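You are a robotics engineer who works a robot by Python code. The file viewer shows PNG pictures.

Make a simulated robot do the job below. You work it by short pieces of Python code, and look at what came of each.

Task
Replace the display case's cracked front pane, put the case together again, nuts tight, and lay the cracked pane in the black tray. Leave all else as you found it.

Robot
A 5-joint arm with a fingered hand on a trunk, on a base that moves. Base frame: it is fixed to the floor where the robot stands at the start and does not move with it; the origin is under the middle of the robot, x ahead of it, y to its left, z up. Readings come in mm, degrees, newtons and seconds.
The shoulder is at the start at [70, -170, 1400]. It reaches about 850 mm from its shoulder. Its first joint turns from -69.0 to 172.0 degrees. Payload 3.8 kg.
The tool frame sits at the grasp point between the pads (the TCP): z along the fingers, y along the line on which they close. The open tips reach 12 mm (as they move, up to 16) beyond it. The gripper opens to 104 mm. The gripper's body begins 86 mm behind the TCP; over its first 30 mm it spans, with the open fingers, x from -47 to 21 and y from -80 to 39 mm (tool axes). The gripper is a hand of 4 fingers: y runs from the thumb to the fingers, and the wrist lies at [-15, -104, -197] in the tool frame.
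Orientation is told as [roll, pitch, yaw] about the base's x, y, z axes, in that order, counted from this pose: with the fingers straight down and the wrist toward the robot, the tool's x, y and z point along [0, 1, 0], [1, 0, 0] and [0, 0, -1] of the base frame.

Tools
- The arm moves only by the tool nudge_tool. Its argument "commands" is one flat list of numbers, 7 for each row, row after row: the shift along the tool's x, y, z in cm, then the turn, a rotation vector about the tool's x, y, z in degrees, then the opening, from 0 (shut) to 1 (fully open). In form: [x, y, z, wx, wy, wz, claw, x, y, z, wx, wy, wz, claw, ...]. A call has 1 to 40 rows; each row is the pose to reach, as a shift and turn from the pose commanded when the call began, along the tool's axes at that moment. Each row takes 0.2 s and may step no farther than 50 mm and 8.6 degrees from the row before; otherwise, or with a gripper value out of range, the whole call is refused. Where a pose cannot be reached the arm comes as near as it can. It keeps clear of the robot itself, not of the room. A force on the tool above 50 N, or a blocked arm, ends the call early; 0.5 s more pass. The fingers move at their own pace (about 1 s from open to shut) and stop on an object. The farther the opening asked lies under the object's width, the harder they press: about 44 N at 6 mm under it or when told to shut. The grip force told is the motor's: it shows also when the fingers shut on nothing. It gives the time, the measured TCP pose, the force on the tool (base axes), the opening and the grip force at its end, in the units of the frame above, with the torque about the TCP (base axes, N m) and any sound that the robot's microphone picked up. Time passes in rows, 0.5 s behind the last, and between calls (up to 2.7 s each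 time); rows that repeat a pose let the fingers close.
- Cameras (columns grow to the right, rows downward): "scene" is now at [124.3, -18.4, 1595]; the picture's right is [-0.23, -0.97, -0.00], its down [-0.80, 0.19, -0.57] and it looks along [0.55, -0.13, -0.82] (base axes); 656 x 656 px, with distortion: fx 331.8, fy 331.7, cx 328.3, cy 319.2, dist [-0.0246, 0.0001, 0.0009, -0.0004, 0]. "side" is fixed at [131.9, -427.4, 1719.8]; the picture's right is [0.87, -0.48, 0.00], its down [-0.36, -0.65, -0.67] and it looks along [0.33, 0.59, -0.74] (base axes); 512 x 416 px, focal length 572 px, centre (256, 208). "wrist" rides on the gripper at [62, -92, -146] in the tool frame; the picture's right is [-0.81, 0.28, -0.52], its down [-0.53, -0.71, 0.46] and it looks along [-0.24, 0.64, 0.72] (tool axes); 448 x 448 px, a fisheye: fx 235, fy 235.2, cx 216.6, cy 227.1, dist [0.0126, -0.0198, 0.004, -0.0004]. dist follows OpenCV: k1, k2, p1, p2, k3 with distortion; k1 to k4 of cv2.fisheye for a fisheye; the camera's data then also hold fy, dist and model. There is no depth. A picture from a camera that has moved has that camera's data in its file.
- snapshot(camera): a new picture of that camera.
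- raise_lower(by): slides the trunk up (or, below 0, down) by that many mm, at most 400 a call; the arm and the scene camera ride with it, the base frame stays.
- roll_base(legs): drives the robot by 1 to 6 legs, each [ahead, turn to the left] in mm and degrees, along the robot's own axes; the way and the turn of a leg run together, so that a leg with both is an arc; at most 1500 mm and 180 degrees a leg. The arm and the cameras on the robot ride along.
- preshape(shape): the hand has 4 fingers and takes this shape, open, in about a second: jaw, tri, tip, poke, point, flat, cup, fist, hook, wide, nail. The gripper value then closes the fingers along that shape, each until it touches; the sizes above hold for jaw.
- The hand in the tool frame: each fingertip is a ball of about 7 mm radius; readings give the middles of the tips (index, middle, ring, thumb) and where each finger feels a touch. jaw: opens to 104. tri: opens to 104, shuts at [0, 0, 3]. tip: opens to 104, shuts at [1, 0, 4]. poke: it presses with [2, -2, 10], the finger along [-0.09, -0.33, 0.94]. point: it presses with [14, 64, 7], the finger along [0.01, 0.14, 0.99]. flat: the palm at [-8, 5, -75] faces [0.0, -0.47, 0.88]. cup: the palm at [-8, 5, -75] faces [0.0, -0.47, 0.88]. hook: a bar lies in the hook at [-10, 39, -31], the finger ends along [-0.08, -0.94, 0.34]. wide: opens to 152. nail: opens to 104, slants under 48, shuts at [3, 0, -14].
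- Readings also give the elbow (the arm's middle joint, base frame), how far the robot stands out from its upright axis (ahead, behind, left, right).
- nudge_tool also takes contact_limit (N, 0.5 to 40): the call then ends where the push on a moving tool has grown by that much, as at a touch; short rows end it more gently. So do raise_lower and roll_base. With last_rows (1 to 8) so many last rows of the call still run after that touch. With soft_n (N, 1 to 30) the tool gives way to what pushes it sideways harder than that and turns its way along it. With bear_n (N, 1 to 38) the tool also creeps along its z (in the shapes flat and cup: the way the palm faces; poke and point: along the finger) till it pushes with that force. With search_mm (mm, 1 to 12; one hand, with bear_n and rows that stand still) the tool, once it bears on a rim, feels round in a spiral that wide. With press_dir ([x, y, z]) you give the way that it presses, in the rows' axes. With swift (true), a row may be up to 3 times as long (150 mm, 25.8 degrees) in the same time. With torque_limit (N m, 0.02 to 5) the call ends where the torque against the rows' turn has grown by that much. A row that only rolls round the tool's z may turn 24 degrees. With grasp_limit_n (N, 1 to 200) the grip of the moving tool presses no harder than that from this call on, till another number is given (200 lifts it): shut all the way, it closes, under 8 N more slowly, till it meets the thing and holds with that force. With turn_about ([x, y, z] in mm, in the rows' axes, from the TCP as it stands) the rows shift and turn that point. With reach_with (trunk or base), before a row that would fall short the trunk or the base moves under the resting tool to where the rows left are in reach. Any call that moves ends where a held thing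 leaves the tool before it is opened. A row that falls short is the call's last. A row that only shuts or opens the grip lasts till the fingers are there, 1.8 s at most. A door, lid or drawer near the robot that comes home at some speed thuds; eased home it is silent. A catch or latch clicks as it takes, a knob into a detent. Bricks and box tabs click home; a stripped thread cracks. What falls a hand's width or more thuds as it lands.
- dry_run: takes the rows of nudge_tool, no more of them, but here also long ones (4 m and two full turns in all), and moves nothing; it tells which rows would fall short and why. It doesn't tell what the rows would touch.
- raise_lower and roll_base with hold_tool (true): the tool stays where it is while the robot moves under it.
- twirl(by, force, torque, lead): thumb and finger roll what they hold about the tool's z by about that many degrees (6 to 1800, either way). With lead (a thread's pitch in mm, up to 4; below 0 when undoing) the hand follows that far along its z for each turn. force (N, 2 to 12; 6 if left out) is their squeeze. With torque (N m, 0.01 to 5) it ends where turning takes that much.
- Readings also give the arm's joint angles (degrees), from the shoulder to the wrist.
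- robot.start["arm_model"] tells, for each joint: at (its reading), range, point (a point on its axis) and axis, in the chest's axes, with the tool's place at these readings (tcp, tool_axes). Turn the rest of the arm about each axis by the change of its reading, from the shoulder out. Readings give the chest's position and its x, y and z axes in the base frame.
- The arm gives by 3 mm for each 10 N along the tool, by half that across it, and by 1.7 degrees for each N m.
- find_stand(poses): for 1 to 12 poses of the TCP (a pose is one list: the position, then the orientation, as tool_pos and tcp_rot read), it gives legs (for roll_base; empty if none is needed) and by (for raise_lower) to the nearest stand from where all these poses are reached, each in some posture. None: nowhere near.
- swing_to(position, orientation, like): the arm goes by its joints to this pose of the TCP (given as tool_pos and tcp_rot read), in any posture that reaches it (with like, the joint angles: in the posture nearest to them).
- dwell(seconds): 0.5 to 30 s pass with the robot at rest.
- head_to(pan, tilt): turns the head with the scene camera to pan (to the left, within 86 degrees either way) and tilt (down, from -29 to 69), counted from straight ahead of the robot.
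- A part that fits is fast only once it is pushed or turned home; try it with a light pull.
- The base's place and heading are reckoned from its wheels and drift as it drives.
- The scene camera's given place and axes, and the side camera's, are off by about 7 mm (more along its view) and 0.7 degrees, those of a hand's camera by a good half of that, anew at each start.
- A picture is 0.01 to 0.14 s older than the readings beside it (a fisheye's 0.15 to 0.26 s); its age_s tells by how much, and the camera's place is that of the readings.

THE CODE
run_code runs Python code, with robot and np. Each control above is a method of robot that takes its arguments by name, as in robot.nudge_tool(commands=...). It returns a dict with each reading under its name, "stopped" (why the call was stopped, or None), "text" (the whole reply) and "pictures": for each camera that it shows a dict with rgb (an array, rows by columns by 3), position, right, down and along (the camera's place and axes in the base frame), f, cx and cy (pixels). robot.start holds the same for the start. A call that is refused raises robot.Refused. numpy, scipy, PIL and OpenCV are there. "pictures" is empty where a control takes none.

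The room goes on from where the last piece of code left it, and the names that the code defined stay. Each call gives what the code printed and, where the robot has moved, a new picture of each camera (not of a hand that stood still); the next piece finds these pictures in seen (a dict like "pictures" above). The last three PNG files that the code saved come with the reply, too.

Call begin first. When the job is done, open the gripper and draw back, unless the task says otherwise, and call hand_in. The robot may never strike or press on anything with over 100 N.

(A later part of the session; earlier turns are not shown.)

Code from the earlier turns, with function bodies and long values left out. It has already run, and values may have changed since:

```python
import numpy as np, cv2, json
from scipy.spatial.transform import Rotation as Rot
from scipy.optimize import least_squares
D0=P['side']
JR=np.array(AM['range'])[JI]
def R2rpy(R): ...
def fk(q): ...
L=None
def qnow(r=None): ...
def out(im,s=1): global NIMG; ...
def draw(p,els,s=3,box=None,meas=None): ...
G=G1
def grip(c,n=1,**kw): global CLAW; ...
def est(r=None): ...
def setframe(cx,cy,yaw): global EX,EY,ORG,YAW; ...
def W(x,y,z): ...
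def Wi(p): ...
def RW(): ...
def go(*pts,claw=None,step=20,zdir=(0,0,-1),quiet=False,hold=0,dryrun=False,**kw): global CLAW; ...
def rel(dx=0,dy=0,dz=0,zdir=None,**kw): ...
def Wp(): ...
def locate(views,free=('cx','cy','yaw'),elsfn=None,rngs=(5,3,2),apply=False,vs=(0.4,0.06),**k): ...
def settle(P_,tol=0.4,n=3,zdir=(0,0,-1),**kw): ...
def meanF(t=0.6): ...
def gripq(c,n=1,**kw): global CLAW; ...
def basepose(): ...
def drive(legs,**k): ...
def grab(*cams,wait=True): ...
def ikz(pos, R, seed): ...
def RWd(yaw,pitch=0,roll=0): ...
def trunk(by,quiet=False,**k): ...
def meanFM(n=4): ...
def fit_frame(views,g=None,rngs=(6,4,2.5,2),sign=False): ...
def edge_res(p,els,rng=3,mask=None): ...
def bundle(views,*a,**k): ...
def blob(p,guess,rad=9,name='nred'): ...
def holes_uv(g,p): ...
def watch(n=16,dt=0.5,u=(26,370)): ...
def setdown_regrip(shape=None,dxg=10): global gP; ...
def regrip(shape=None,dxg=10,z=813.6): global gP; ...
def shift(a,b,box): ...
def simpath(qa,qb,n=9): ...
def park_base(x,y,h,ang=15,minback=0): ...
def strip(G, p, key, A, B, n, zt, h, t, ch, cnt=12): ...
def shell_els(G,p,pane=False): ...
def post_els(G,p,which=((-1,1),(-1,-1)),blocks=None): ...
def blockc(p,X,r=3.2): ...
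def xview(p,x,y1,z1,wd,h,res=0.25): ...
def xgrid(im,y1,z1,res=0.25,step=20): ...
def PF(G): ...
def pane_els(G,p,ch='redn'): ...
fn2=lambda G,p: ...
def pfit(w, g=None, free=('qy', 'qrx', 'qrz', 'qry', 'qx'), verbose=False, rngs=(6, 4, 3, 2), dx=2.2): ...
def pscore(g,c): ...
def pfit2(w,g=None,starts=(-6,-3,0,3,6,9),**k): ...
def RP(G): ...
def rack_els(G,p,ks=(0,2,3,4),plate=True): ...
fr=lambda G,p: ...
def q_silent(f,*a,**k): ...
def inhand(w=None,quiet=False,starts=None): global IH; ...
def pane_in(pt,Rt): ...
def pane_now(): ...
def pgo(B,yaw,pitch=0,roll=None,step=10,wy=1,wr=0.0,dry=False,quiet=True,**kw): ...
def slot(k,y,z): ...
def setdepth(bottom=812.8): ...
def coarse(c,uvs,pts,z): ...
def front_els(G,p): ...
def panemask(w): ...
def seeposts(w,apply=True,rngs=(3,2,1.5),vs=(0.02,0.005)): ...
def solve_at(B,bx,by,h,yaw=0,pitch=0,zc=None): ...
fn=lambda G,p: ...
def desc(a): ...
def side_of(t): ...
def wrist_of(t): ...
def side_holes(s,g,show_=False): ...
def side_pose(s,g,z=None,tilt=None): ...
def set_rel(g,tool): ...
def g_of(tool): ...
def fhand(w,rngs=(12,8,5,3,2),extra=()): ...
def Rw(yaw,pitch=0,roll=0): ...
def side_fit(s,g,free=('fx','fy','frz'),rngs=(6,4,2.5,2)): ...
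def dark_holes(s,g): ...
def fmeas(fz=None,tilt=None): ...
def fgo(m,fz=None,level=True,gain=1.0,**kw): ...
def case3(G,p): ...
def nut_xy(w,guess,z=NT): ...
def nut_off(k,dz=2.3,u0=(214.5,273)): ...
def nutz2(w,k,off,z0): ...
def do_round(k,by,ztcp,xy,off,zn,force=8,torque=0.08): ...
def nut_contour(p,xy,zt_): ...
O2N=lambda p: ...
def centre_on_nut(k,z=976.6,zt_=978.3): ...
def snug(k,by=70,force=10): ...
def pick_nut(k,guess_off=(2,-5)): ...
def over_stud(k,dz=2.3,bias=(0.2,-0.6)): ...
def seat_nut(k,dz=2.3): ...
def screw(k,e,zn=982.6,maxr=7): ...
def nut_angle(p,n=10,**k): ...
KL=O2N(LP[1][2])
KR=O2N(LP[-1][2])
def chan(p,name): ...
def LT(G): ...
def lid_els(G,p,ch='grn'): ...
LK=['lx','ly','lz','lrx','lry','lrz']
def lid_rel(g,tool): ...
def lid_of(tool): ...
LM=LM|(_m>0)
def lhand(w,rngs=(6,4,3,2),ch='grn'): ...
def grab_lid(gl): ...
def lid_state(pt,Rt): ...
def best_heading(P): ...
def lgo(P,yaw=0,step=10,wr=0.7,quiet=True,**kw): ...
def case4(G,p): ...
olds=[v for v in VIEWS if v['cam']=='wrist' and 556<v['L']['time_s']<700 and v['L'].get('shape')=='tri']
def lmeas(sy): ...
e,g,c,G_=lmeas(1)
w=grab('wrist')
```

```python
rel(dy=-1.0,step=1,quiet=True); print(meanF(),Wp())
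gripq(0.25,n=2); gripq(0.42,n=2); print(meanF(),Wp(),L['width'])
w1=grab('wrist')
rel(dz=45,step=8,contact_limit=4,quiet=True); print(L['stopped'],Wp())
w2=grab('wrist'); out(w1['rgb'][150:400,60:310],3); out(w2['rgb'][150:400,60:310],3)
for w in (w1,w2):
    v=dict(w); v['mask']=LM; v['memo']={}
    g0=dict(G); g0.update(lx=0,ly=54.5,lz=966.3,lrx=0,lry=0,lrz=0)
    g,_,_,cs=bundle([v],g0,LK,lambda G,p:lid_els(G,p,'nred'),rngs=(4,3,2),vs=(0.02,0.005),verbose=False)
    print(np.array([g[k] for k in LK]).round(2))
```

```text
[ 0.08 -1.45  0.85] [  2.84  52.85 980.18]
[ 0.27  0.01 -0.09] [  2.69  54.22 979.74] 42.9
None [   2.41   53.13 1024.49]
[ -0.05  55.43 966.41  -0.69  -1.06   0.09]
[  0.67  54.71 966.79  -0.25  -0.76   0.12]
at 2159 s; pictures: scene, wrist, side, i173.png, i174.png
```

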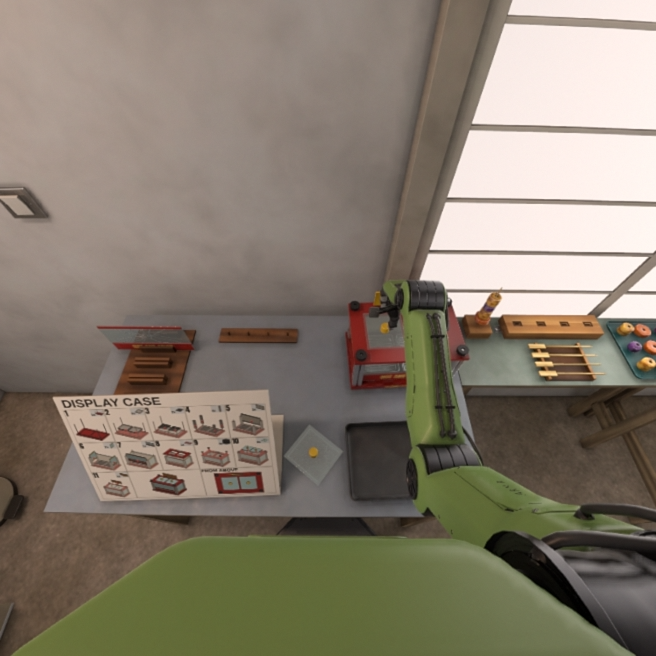

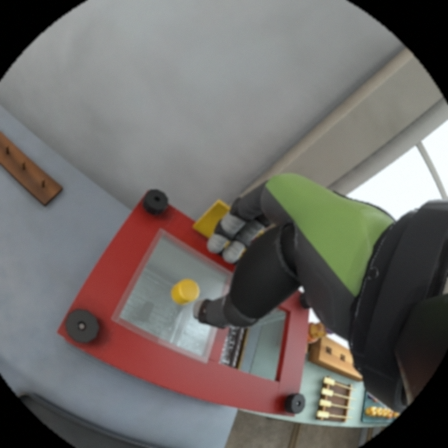

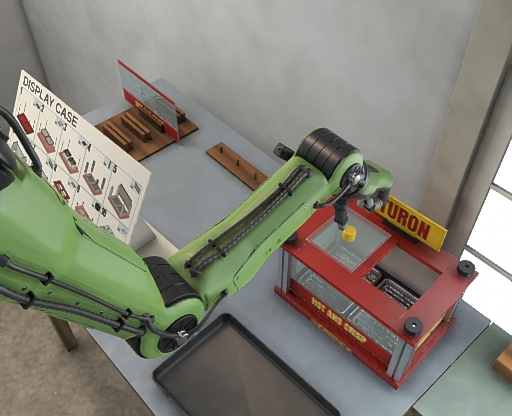

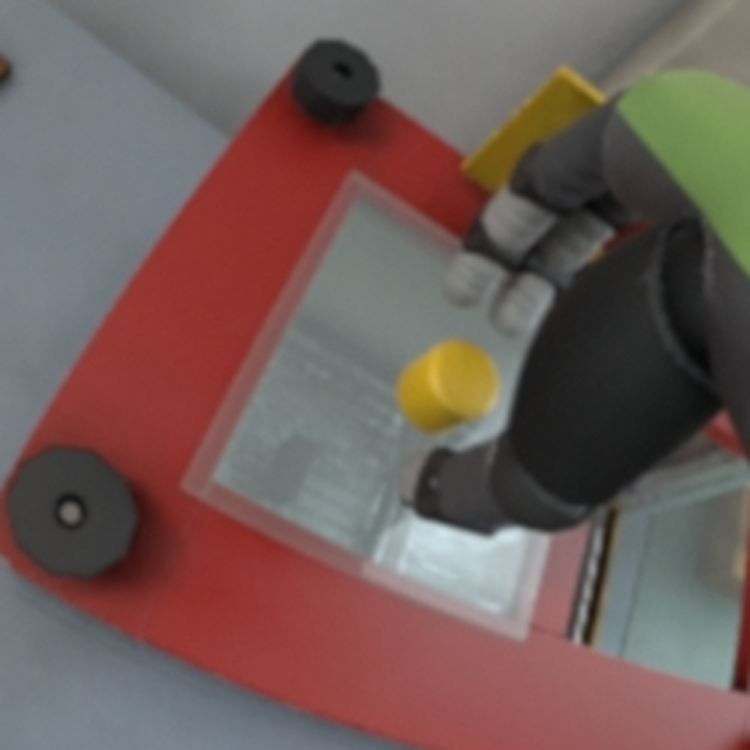

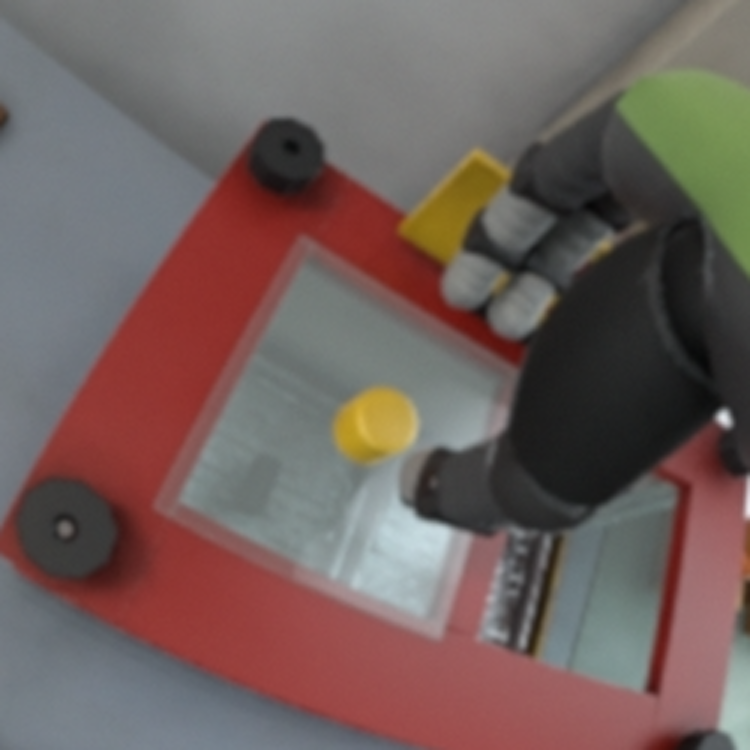

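```python
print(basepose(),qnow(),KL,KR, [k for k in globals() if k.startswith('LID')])
(bx,by),bh,zc=basepose()
def planq(P,h,zc=None,bxy=None,q0=None,zdir=(0,0,-1)):
    (bx,by),bh,z0=basepose(); zc=zc or z0
    if bxy is not None: bx,by=bxy
    Rb=RW()@Rot.from_euler('z',h,degrees=True).as_matrix(); ob=W(bx,by,zc)
    zt=RW()@np.array(zdir,float)
    def f(v):
        p_,R_,_=fk(v); return np.r_[ob+Rb@p_-W(*P),200*((Rb@R_)[:,2]-zt)]
    o=least_squares(f,qnow() if q0 is None else q0,bounds=(JR[:,0]-1,JR[:,1]+1)); p_,R_,J=fk(o.x)
    return o.x.round(1),R2rpy(RW().T@Rb@R_).round(1),round(np.abs(o.fun).max(),2),[Wi(ob+Rb@np.array(j)).round() for j in J]
for z in (1045,900,822.5): print(planq([KR[0],KR[1],z],31))
print(JR)
```

```text
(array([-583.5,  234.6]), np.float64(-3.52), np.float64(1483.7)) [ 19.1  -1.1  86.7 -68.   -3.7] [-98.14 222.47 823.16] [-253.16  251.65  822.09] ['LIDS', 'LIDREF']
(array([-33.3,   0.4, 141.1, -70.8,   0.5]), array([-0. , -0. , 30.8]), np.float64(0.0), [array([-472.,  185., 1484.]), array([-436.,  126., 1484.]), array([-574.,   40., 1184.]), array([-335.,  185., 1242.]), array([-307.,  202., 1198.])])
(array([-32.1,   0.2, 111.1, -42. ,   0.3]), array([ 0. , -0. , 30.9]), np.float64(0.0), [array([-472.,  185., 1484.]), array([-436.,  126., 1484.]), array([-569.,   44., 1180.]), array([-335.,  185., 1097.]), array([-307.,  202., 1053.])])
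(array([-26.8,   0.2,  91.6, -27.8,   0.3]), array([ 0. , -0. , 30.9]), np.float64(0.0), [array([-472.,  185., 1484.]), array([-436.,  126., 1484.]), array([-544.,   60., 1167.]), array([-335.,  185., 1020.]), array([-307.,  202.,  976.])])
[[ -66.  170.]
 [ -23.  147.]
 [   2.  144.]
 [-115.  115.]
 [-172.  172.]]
at 2159 s; pictures: none, as the robot has not moved
```

```python
(bx,by),bh,zc=basepose(); c,s_=np.cos(np.radians(bh)),np.sin(np.radians(bh))
P=W(bx+288*c+154.4*s_,by+288*s_-154.4*c,1030)
print(go(W(-120,65,1035),P,dryrun=True))
go(W(-120,65,1035),P,step=30); print(qnow())
drive([[0,31-bh]])
go(W(KR[0]-2,KR[1]-2,1020),step=20,quiet=True)
go(W(KR[0]-2,KR[1]-2,900),step=20,contact_limit=5); print(Wp(),qnow())
wA=grab('wrist')
```

```text
("would fall short: row 13, 14, 15, 16, 17 (row 13: the arm would meet the robot's body; short by 3.0 mm and 0.0 degrees; another posture of the arm reaches the last pose; with reach_with the robot looks for a place from which the rows are in reach)", array([-34.72,  -0.02, 138.68, -66.91,  -0.05]))
t 2161.1 W [-228.1   64.5 1033.1] rot [ 0.  -0.  -2.4] F [ 0.2  0.8 -0.1] M [-0.   -0.01  0.01] w 42.9 g 0.3 q [-19.2, -1.3, 130.8, -74.6, -1.9] zc 1483.6   {'out of reach, approached as far as the arm can': "row 10 (row 10: the arm would meet the robot's body; short by 25.0 mm and 0.0 degrees)"}
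[-19.2  -1.3 130.8 -74.6  -1.9]
t 2163.3 W [-195.1  296.8 1032.7] rot [ 0.  -0.  32.3] F [-0.7  0.2  0.3] M [ 0.02  0.02 -0.01] w 42.9 g 0.0 q [-19.3, -1.2, 130.8, -74.6, -1.8] zc 1483.6   
   base (array([-583.6,  234.3]), np.float64(31.21), np.float64(1483.6))
t 2163.6 W [-195.1  297.3 1032.7] rot [ 0.1 -0.1 32.3] F [ 0.  -0.2 -0.6] M [-0.02 -0.    0.  ] w 42.9 g 0.0 q [-19.3, -1.3, 130.8, -74.5, -1.8] zc 1483.6   {'out of reach, approached as far as the arm can': "row 1 (row 1: the arm would meet the robot's body; short by 19.0 mm and 0.0 degrees)"}
t 2164.0 W [-194.9  297.2 1032.6] rot [ 0.  -0.1 32.3] F [ 0.3 -0.1  0.4] M [0.02 0.01 0.01] w 42.9 g 0.1 q [-19.3, -1.3, 130.8, -74.5, -1.9] zc 1483.6   {'out of reach, approached as far as the arm can': "row 1 (row 1: the arm would meet the robot's body; short by 19.0 mm and 0.0 degrees)"}
[-194.95  297.15 1032.61] [-19.3  -1.3 130.8 -74.5  -1.9]
at 2165 s; pictures: scene, wrist, side
```

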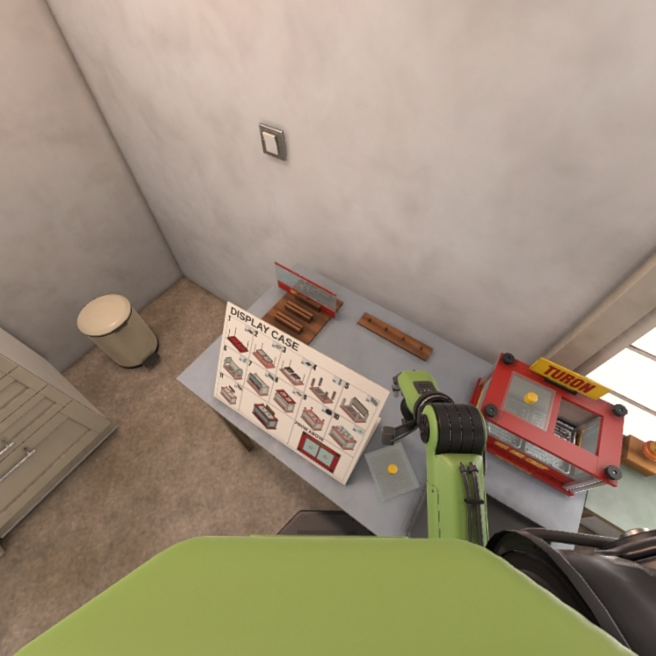

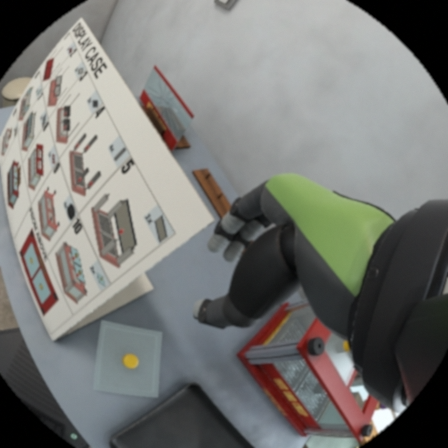

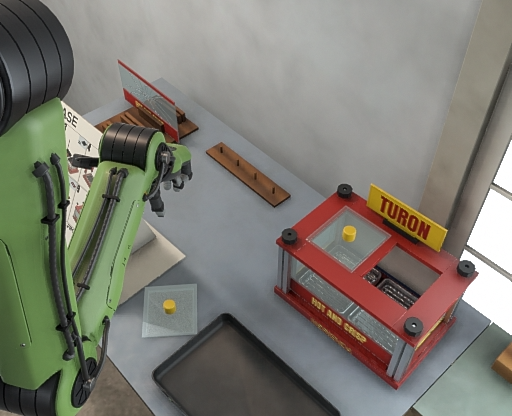

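```python
drive([[0,-6]],contact_limit=4)
for z in (1000,950,900,860,822):
    (bx,by),bh,zc=basepose(); c,s_=np.cos(np.radians(bh)),np.sin(np.radians(bh))
    for r_ in (350,320,288):
        P=W(bx+r_*c+154.4*s_,by+r_*s_-154.4*c,z)
        P1=est()[0].copy(); P1[2]=z
        t,q=go(P1,P,dryrun=True); print(z,r_,t[:90],q.round(1))
s=grab('side')
out(np.hstack([D0['rgb'][40:300,0:260],s['rgb'][40:300,0:260]]),2)
```

```text
t 2165.9 W [-190.4  256.  1032.7] rot [ 0.1 -0.1 26.2] F [-0.2  0.9 -0.2] M [ 0.    0.   -0.01] w 42.9 g 0.0 q [-19.3, -1.3, 130.8, -74.5, -1.9] zc 1483.6   
   base (array([-583.6,  234.5]), np.float64(25.14), np.float64(1483.6))
1000 350 would fall short: row 1, 2 (row 1: the arm would meet the robot's body; short by 15.0 mm a [-23.4   0.1 126.8 -66.5   0.2]
1000 320 would fall short: row 1, 2, 3, 4, 5 (row 1: the arm would meet the robot's body; short by  [-29.    0.1 130.  -64.    0.2]
1000 288 would fall short: row 1, 2, 3, 4, 5, 6 (row 1: the arm would meet the robot's body; short  [-35.3   0.1 132.8 -60.6   0.2]
950 350 would fall short: row 1, 2, 3, 4, 5, 6 (row 1: the arm would meet the robot's body; short  [-23.7   0.1 116.9 -56.2   0.1]
950 320 would fall short: row 1, 2, 3, 4, 5, 6, 7, 8 (row 1: the arm would meet the robot's body;  [-29.    0.1 119.9 -53.9   0.1]
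950 288 would fall short: row 1, 2, 3, 4, 5, 6, 7, 8, 9 (row 1: the arm would meet the robot's bod [-34.7   0.1 122.5 -50.8   0.1]
900 350 would fall short: row 1, 2, 3, 4, 5, 6, 7, 8 (row 1: the arm would meet the robot's body;  [-22.6   0.1 106.1 -46.5   0.1]
900 320 would fall short: row 1, 2, 3, 4, 5, 6, 7, 8, 9, 10 (row 1: the arm would meet the robot's [-27.6   0.1 108.9 -44.4   0.1]
900 288 would fall short: row 1, 2, 3, 4, 5, 6, 7, 8, 9, 10, 11 (row 1: the arm would meet the rob [-32.8   0.1 111.4 -41.7   0.1]
860 350 would fall short: row 1, 2, 3, 4, 5, 6, 7, 8, 9, 10 (row 1: the arm would meet the robot's [-20.7   0.1  96.5 -38.8   0.1]
860 320 would fall short: row 1, 2, 3, 4, 5, 6, 7, 8, 9, 10, 11, 12 (row 1: the arm would meet the [-25.4   0.1  99.3 -36.9   0.1]
860 288 would fall short: row 1, 2, 3, 4, 5, 6, 7, 8, 9, 10, 11, 12, 13 (row 1: the arm would meet [-30.4   0.1 101.8 -34.4   0.1]
822 350 would fall short: row 1, 2, 3, 4, 5, 6, 7, 8, 9, 10, 11, 12 (row 1: the arm would meet the [-18.1   0.1  86.4 -31.3   0.1]
822 320 would fall short: row 1, 2, 3, 4, 5, 6, 7, 8, 9, 10, 11, 12, 13, 14 (row 1: the arm would  [-22.6   0.1  89.3 -29.7   0.1]
822 288 would fall short: row 1, 2, 3, 4, 5, 6, 7, 8, 9, 10, 11, 12, 13, 14, 15 (row 1: the arm wo [-27.4   0.1  91.8 -27.4   0.1]
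at 2166 s; pictures: scene, wrist, side, i175.png
```

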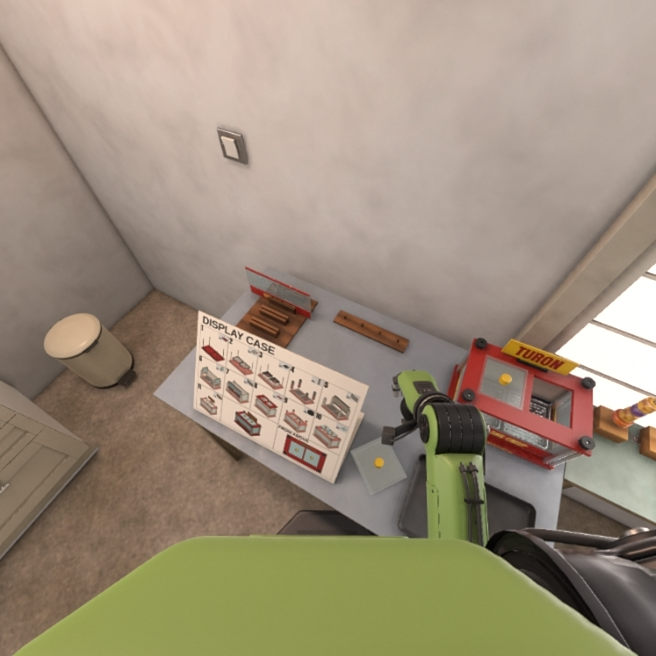

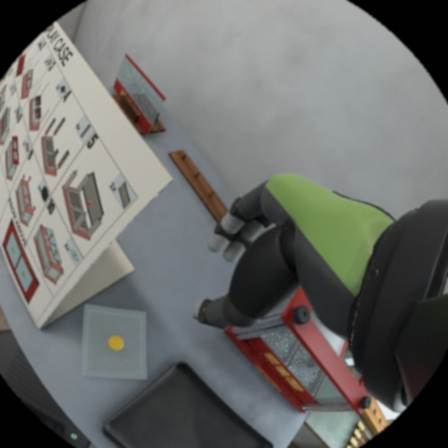

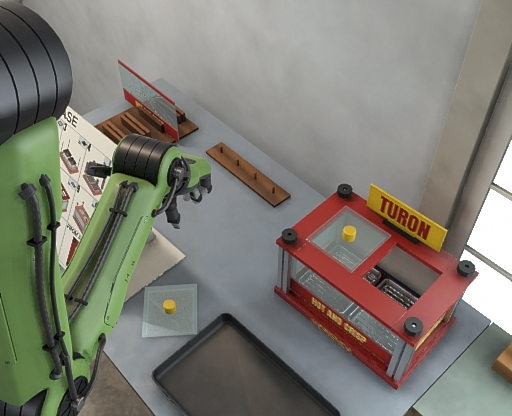

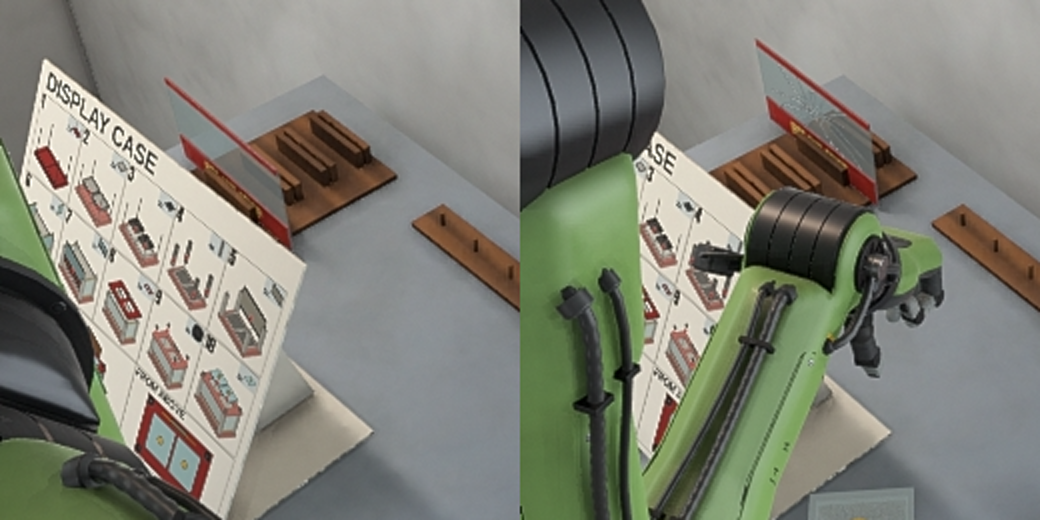

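```python
drive([[-110,0]])
(bx,by),bh,zc=basepose(); d=np.array(KR[:2])-2-[bx,by]; h=np.degrees(np.arctan2(d[1],d[0])+np.arcsin(154.4/np.linalg.norm(d))); print(h,np.sqrt(d@d-154.4**2))
r_=np.sqrt(d@d-154.4**2); c,s_=np.cos(np.radians(bh)),np.sin(np.radians(bh))
P=W(bx+r_*c+154.4*s_,by+r_*s_-154.4*c,1030)
t,q=go(P,dryrun=True); print(t,q)
P2=P.copy(); P2[2]=822
t2,q=go(P,P2,dryrun=True); print(t2,q)
```

```text
t 2168.0 W [-289.9  208.9 1032.6] rot [ 0.1 -0.1 26.2] F [-0.4  0.3 -0.1] M [ 0.01 -0.    0.02] w 42.9 g 0.0 q [-19.3, -1.3, 130.8, -74.6, -1.9] zc 1483.4   
   base (array([-682.7,  187.9]), np.float64(25.13), np.float64(1483.6))
29.16030312409281 403.441678490596
every row is in reach [-12.39   0.05 125.   -75.76   0.07]
every row is in reach [ -9.58   0.02  79.63 -33.2    0.03]
at 2168 s; pictures: scene, wrist, side
```

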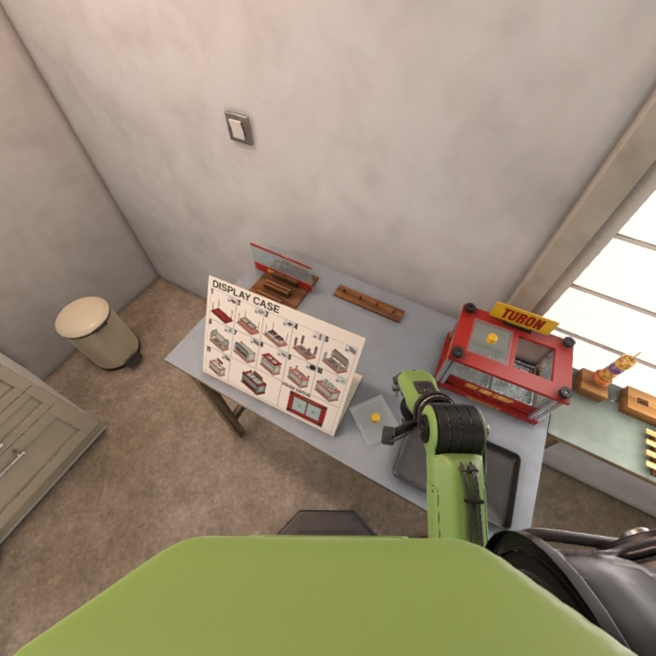

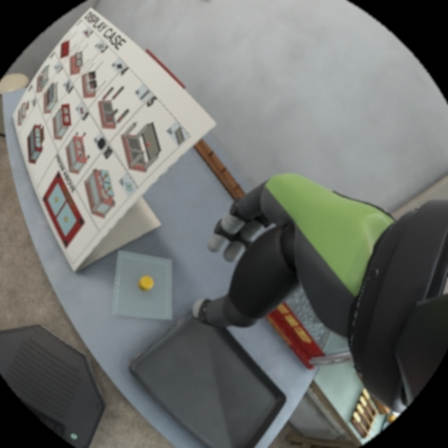

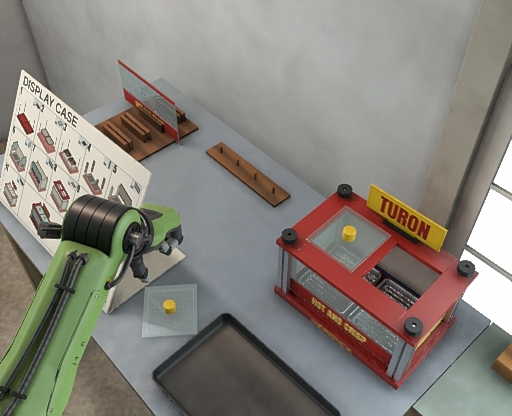

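```python
go(P,step=20,quiet=True); (bx,by),bh,zc=basepose(); drive([[0,h-bh]],contact_limit=4)
go(W(KR[0]-2,KR[1]-2,1020),step=20,quiet=True,contact_limit=5); assert not L['stopped']
go(W(KR[0]-2,KR[1]-2,900),step=20,contact_limit=5); assert not L['stopped']
wA=grab('wrist')
go(W(KR[0]-2,KR[1]-2,855),step=15,contact_limit=4); assert not L['stopped']
wB=grab('wrist')
g0=dict(G); g0.update(lx=KR[0]-2,ly=KR[1]-2,lz=809.3,lrx=0,lry=0,lrz=49.5)
for w in (wA,wB): w['mask']=LM
gl,_,_,cs=bundle([wA,wB],g0,['lx','ly','lrz'],lid_els,rngs=(10,6,4,3,2),vs=(0.1,0.02))
print({k:round(float(gl[k]),2) for k in LK})
out(draw(cs[0],lid_els(gl,cs[0]),3,(70,200,300,400))); out(draw(cs[1],lid_els(gl,cs[1]),3,(70,180,300,400)))
```

```text
t 2170.5 W [-253.4  250.7 1029.5] rot [-0.1  0.1 29.1] F [ 0.3 -0.6  0.1] M [ 0.01 -0.   -0.01] w 42.9 g 0.1 q [-12.4, 0.1, 125.0, -75.7, 0.1] zc 1484.4   
   base (array([-681.3,  188.2]), np.float64(29.19), np.float64(1483.8))
t 2176.7 W [-255.   250.6  899.3] rot [ 0.1 -0.4 29.2] F [ 0.9 -0.4  0.3] M [ 0.01 -0.02  0.03] w 42.9 g 0.1 q [-14.1, -0.1, 99.7, -48.2, -0.2] zc 1484.4   
t 2179.3 W [-256.   249.3  856.3] rot [-0.   0.1 29.2] F [0.3 0.2 0.1] M [-0.03 -0.03 -0.02] w 42.9 g 0.1 q [-12.2, 0.0, 89.3, -40.2, -0.1] zc 1484.4   
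{'lx': '-254.85±0.17', 'ly': '251.43±0.16', 'lrz': '49.27±0.24'}
n,med [(68, 0.38), (59, 0.34)]
{'lx': -254.85, 'ly': 251.43, 'lz': 809.3, 'lrx': 0.0, 'lry': 0.0, 'lrz': 49.27}
at 2180 s; pictures: scene, wrist, side, i176.png, i177.png
```

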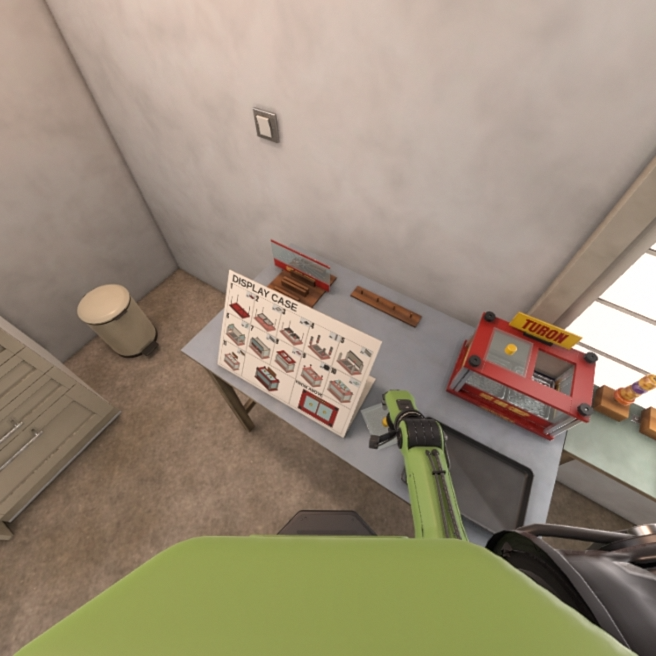

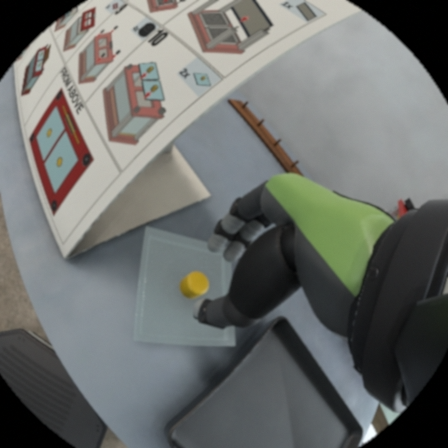

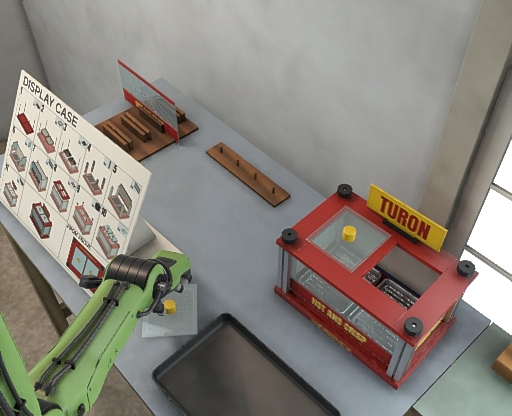

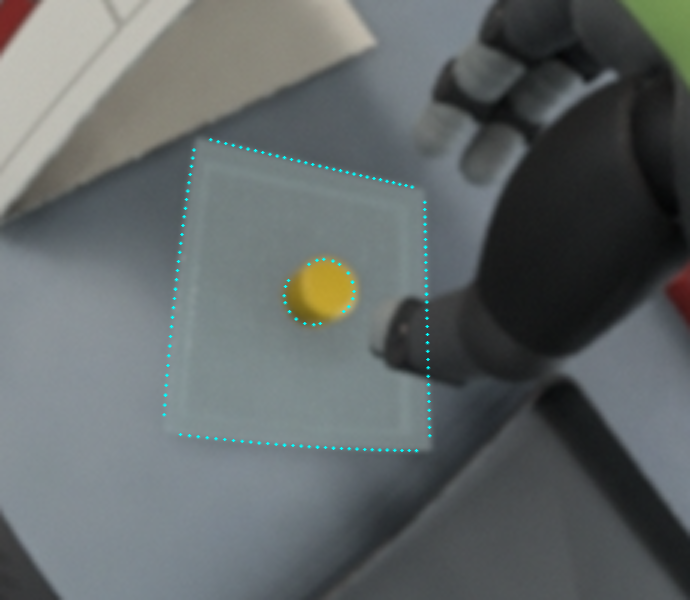

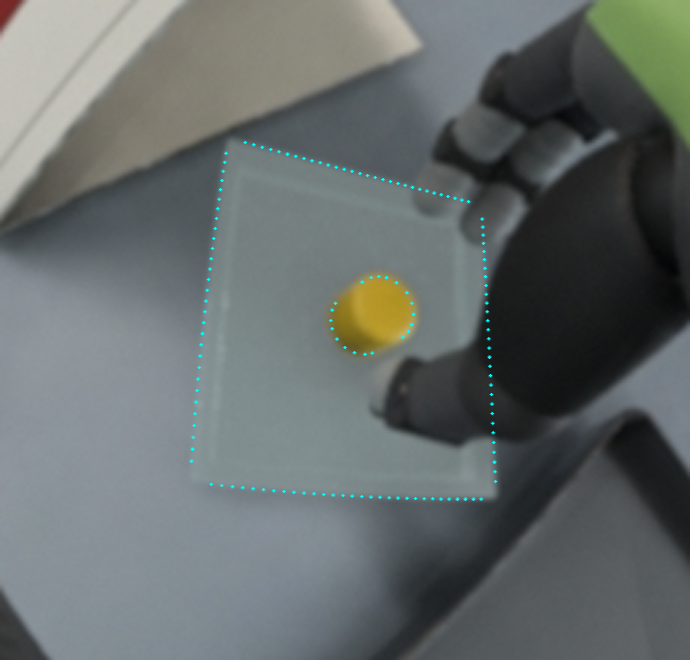

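```python
g1=dict(gl); a=np.radians(29.2)
go(W(gl['lx']-0.8*np.sin(a),gl['ly']+0.8*np.cos(a),822.5),step=5,contact_limit=3.5,quiet=True); assert not L['stopped']
settle(W(gl['lx']-0.8*np.sin(a),gl['ly']+0.8*np.cos(a),822.5),tol=0.6,n=2,contact_limit=3.5)
w=grab('wrist'); lid_rel(gl,w['tool']); lhand(w)
gripq(0.27); grip(0.0,n=2,grasp_limit_n=10); print(L['fingertips'],L.get('touch'))
w=grab('wrist'); lhand(w)
rel(dz=25,step=6,contact_limit=4,quiet=True); print(L['stopped'])
w=grab('wrist'); g,cs=lhand(w); out(draw(cs[0],lid_els(g,cs[0]),3,(70,180,300,400)))
print(best_heading([0,-54.5,966]))
```

```text
at [-255.2  252.3  822.2] [-0.1  0.1 29.6]
  lid [-254.73  250.63  809.74   -0.51   -0.36   48.99] | in hand [ -0.6  -1.9 -12.3] [-0.5 -0.5 19.4] w 42.9 0.1
t 2185.1 W [-254.9  252.7  823. ] rot [-0.1  0.1 29.6] F [ 0.6 -0.4 -1.2] M [ 0.01 -0.    0.  ] w 14.4 g 9.5 q [-9.6, -0.3, 79.9, -33.4, -0.7] zc 1484.4   {'mean force': [-0.27, 0.09, 0.21]}
[[8.9, 12.9, 3.9], [-9.1, 13.6, 4.0], [-25.3, -7.1, -60.3], [-0.3, -16.5, 2.8]] [[5.9, 9.1, 3.7], [-5.6, 8.3, 4.4], None, [0.3, -9.7, 3.0]]
  lid [-254.26  250.53  810.28   -1.18   -0.79   50.48] | in hand [  0.1  -2.2 -12.2] [-1.1 -1.  20.9] w 13.5 9.6
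None
  lid [-254.74  250.47  835.66   -0.26   -0.08   49.71] | in hand [  0.3  -1.9 -12.2] [-0.2 -0.2 20.2] w 13.2 10.2
(array([ 28. ,  18.1,  58.9, -54.5,  27.6,  11.3]), np.float64(0.0))
at 2188 s; pictures: scene, wrist, side, i178.png
```

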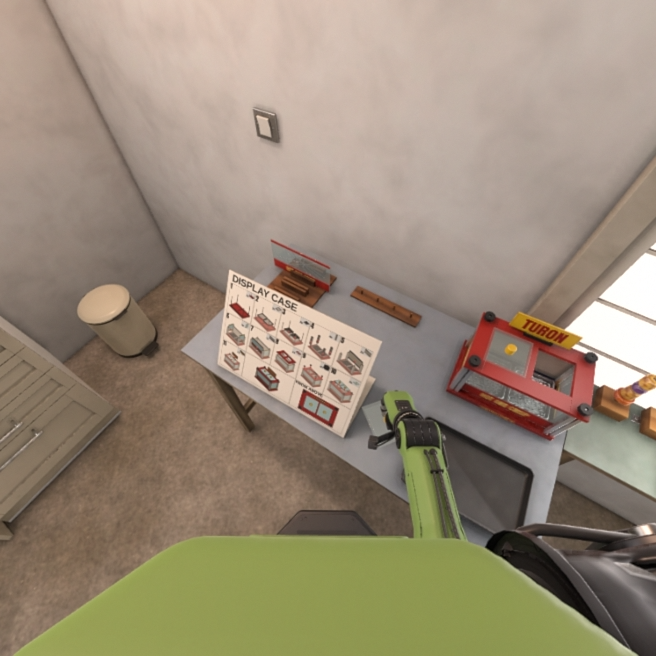

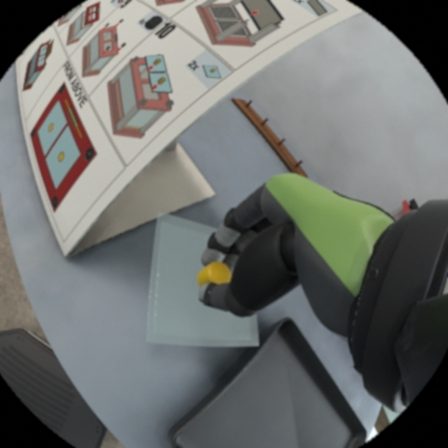

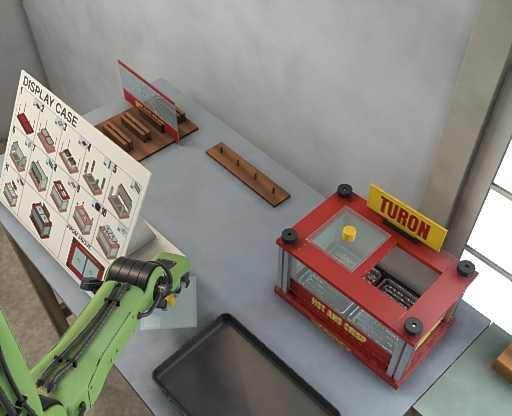

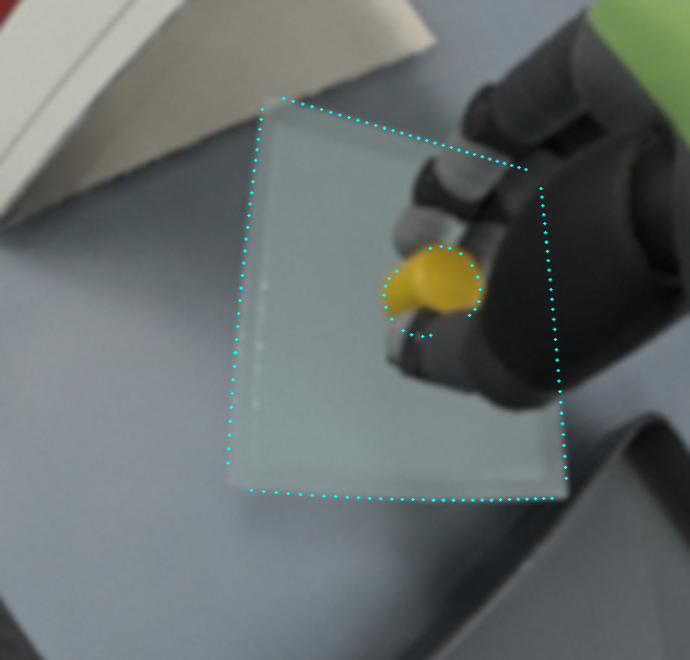

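```python
rel(dz=20,step=8,contact_limit=4,quiet=True); assert not L['stopped']
drive([[0,-9]],contact_limit=4); assert not L['stopped']
p=Wp(); go(W(p[0]+10,p[1]+3,1045),step=20,contact_limit=5,quiet=True); assert not L['stopped']
drive([[100,0]]); 
w=grab('wrist'); g,cs=lhand(w); print(best_heading([0,-54.5,966]))
```

```text
t 2190.6 W [-251.3  183.9  868.5] rot [-0.1  0.  20.5] F [ 0.7 -0.2 -1.5] M [ 0.03 -0.01  0.01] w 13.5 g 10.0 q [-12.6, -0.3, 92.2, -42.7, -0.7] zc 1484.4   
   base (array([-681.2,  187.9]), np.float64(20.09), np.float64(1484.4))
t 2199.7 W [-146.4  222.5 1044.3] rot [-0.1  0.1 20.5] F [ 1.3  0.1 -0.8] M [0.02 0.01 0.02] w 13.1 g 10.2 q [-9.8, -0.3, 125.9, -79.1, -0.6] zc 1482.8   
   base (array([-586.6,  225.2]), np.float64(20.04), np.float64(1484.2))
  lid [-146.31  219.63 1032.41   -0.34    0.29   39.92] | in hand [  0.   -2.2 -12.2] [-0.3  0.2 19.5] w 13.1 9.9
(array([ 17.7,  11.9,  77.6, -60.1,  19.7,   0. ]), np.float64(0.0))
at 2200 s; pictures: scene, wrist, side
```

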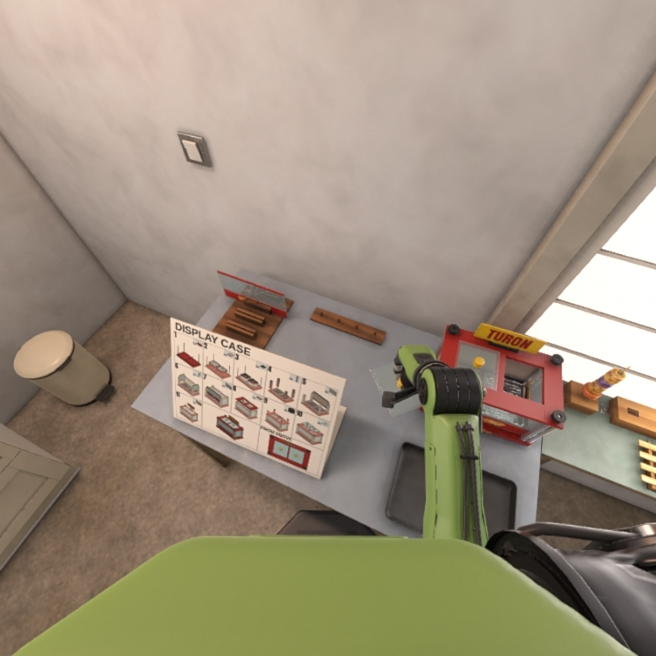

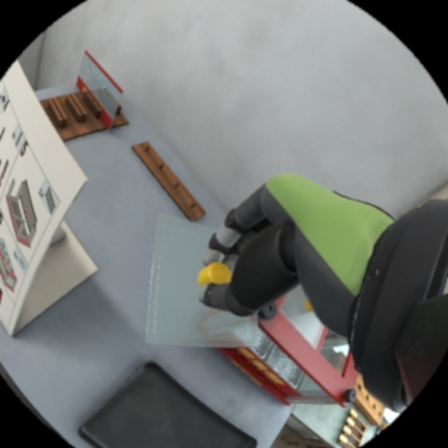

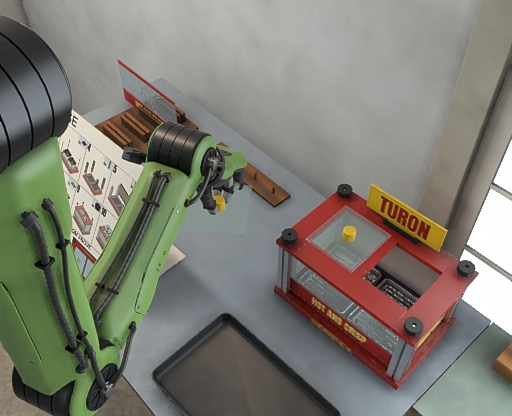

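```python
drive([[0,-20.04]])
go(W(-40,-45,1045),step=20,contact_limit=6,quiet=True); assert not L['stopped']
w=grab('wrist'); g,cs=lhand(w,ch='nred')
v=dict(w); v['mask']=LM; v['memo']={}; v.pop('flags',None)
G_,cs=locate([v],elsfn=case3,rngs=(8,5,3,2),vs=(0.1,0.02))
out(draw(cs[0],case3(G_,cs[0]),3,(0,120,400,448)))
```

```text
t 2202.0 W [-175.9   70.9 1044.2] rot [-0.   0.   0.5] F [ 0.   0.  -0.6] M [ 0.01 -0.   -0.02] w 13.1 g 9.2 q [-9.8, -0.3, 125.9, -79.1, -0.6] zc 1483.6   
   base (array([-589.7,  223.5]), np.float64(0.05), np.float64(1484.0))
  lid [ -40.76  -46.92 1032.51   -1.1    -0.75   -0.87] | in hand [ -0.1  -2.1 -12.3] [-1.1 -0.7 20. ] w 13.1 9.9
{'cx': '570.44±0.22', 'cy': '-20.76±0.24', 'yaw': '16.28±0.11'}
n,med [(106, 0.31)]
shift in case frame [1.1  1.94] dyaw 0.13
at 2210 s; pictures: scene, wrist, side, i179.png
```

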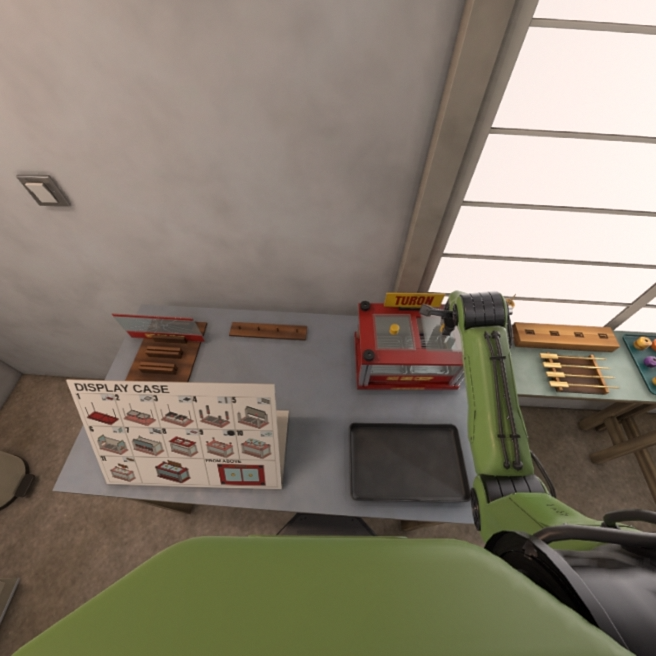

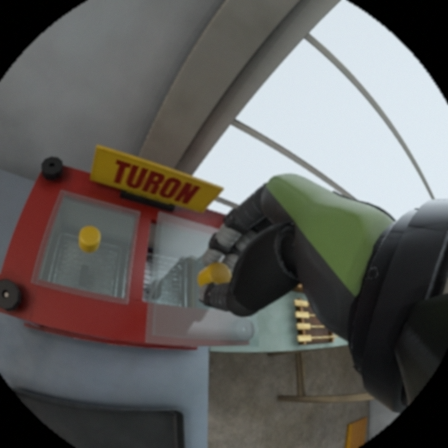

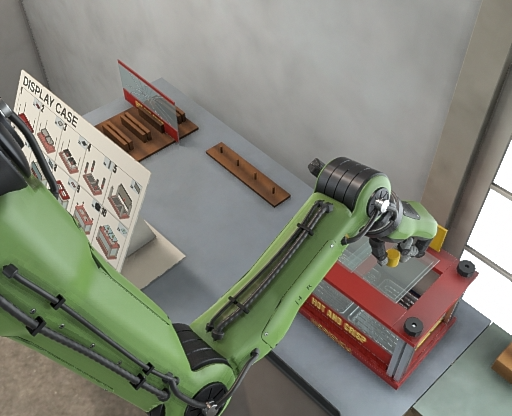

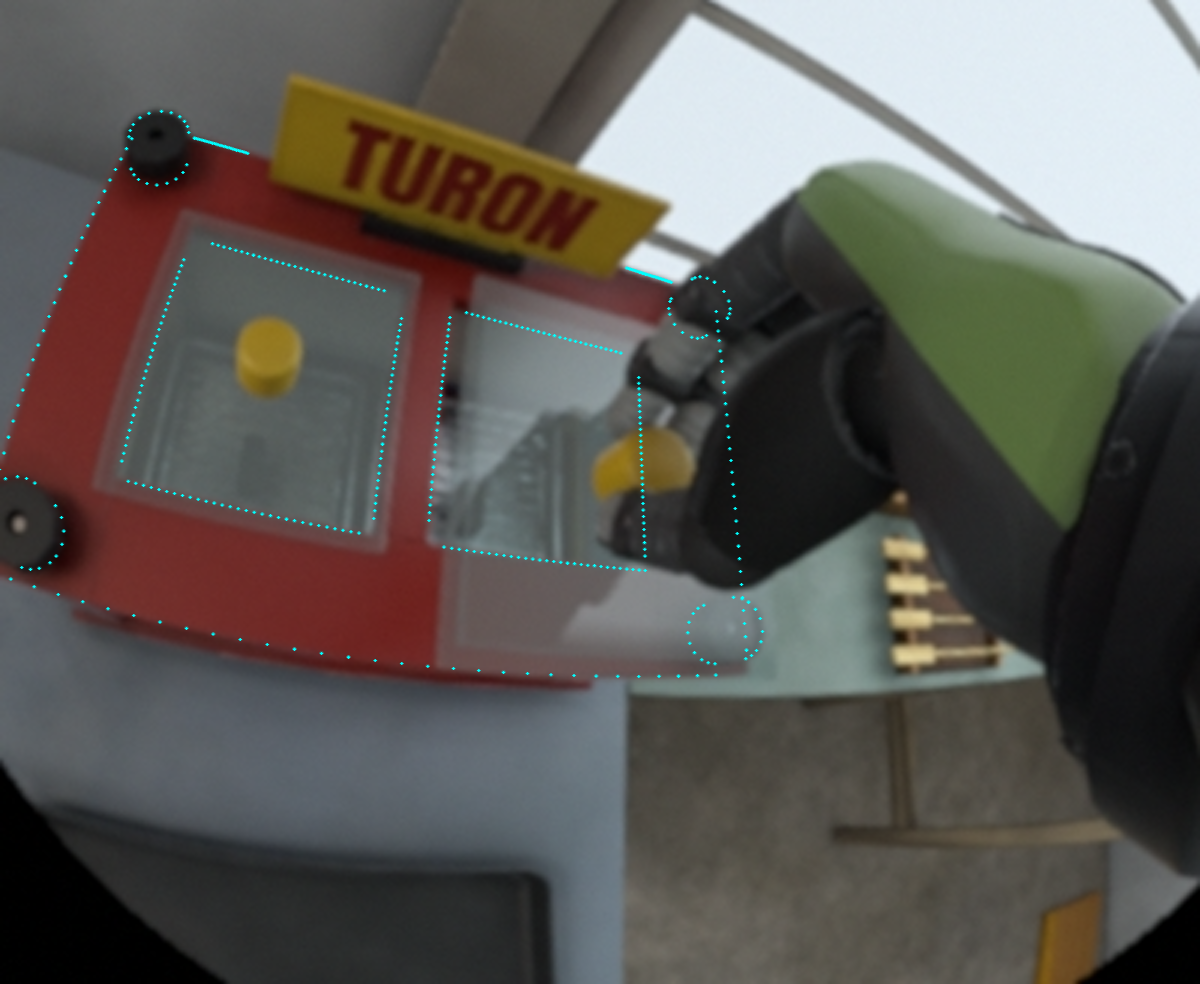

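```python
setframe(G_['cx'],G_['cy'],G_['yaw'])
print(best_heading([0,-54.5,966]),basepose())
lgo([-1,-54.5,1020],contact_limit=4); assert not L['stopped']
lgo([0,-54.5,1000],contact_limit=4); assert not L['stopped']
e,g,c,G_=lmeas(-1)
lgo([0,-54.5,980],step=5,contact_limit=3.5); assert not L['stopped']
e,g,c,G_=lmeas(-1)
out(draw(c,lid_els(g,c),3,(70,150,330,400)))
```

```text
(array([ 19.3,  11.1,  75.9, -60.9,  19.4,  -0.5]), np.float64(0.0)) (array([-590.1,  222.9]), np.float64(-0.08), np.float64(1483.8))
  lid [  0.15 -55.02 999.67  -1.07  -0.09  -0.53] | in hand [  0.   -1.7 -12.2] [-1.3 -0.7 19.5] w 13.2 10.0
  => lid err [ 0.39 -0.13 -0.57] lz 999.7 tilt -1.1 -0.1 F [-0.2  0.1 -1.1]
  lid [  0.31 -54.69 979.12   0.29   1.63   0.33] | in hand [  0.2  -2.2 -12.3] [-0.2  0.7 20.2] w 14.0 10.3
  => lid err [ 0.78 -0.47  0.27] lz 979.1 tilt 0.3 1.6 F [ 0.1 -0.3 -0.8]
at 2216 s; pictures: scene, wrist, side, i180.png
```

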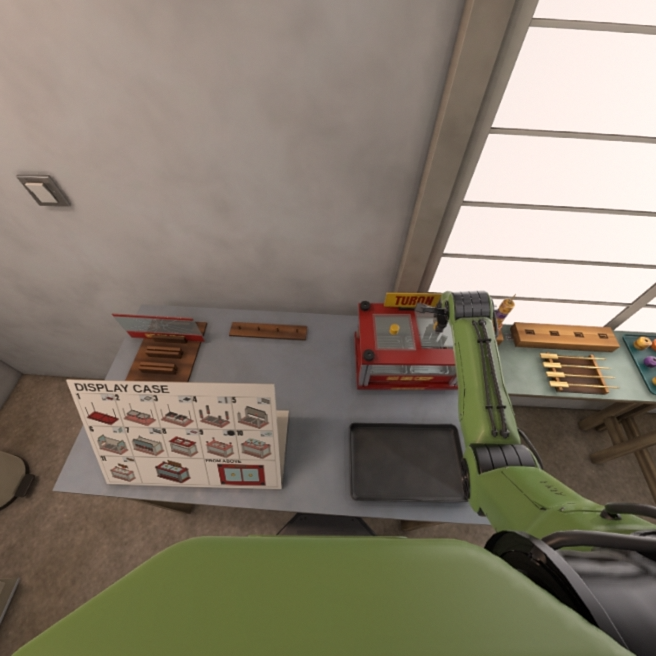

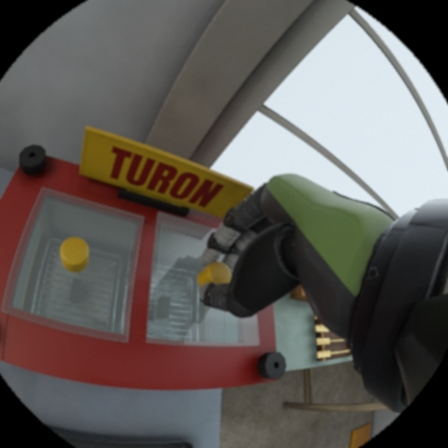

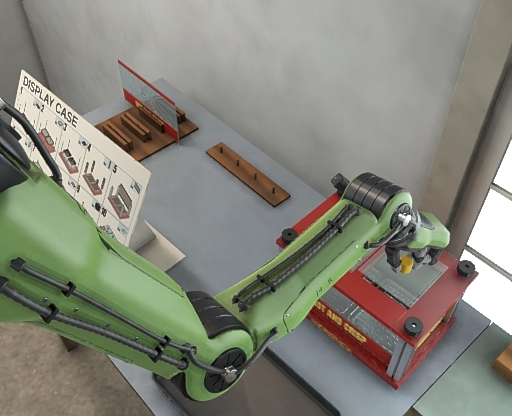

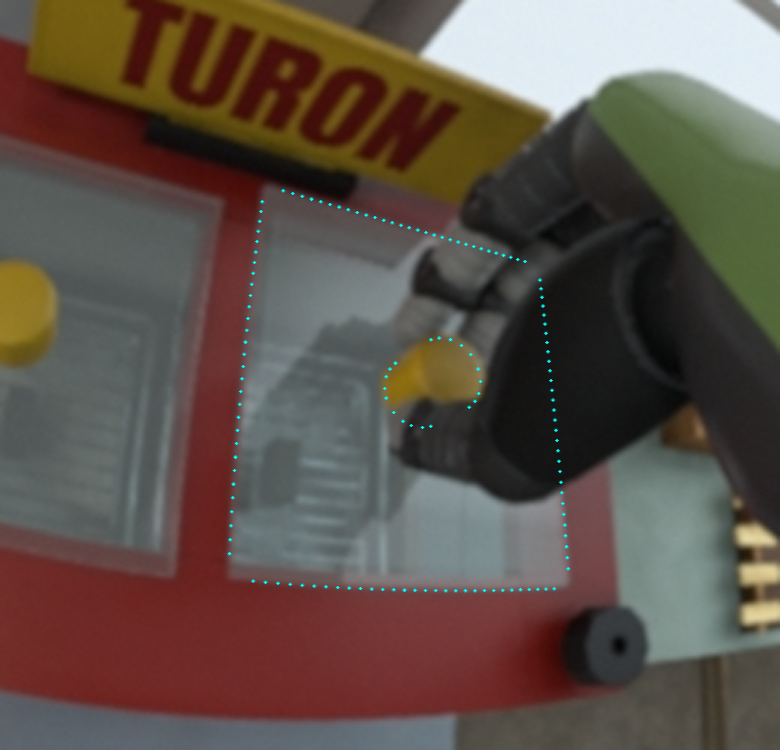

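```python
lgo([-0.4,-54.3,974],step=2,contact_limit=3); print(L['stopped'],Wp())
e,g,c,G_=lmeas(-1)
if not L['stopped']:
    rel(dz=-9,step=1.5,contact_limit=2.8,quiet=True); print(L['stopped'],Wp())
    e,g,c,G_=lmeas(-1)
out(c['rgb'][150:400,70:330],3)
```

```text
None [  0.07 -52.62 987.01]
  lid [ -0.32 -54.71 974.74   0.68   0.17   0.45] | in hand [  0.1  -2.1 -12.1] [ 0.1  0.6 20.3] w 14.0 10.4
  => lid err [ 0.16 -0.02  0.39] lz 974.7 tilt 0.7 0.2 F [ 0.  -0.2 -1.2]
None [ -0.68 -52.39 977.82]
  lid [ -1.   -54.2  966.07  -0.24   0.06  -0.65] | in hand [ -0.3  -2.3 -11.9] [-1.   0.6 19.1] w 13.4 10.1
  => lid err [-0.25  0.12 -0.67] lz 966.1 tilt -0.2 0.1 F [ 0.3 -0.2 -0.1]
at 2219 s; pictures: scene, wrist, side, i181.png
```

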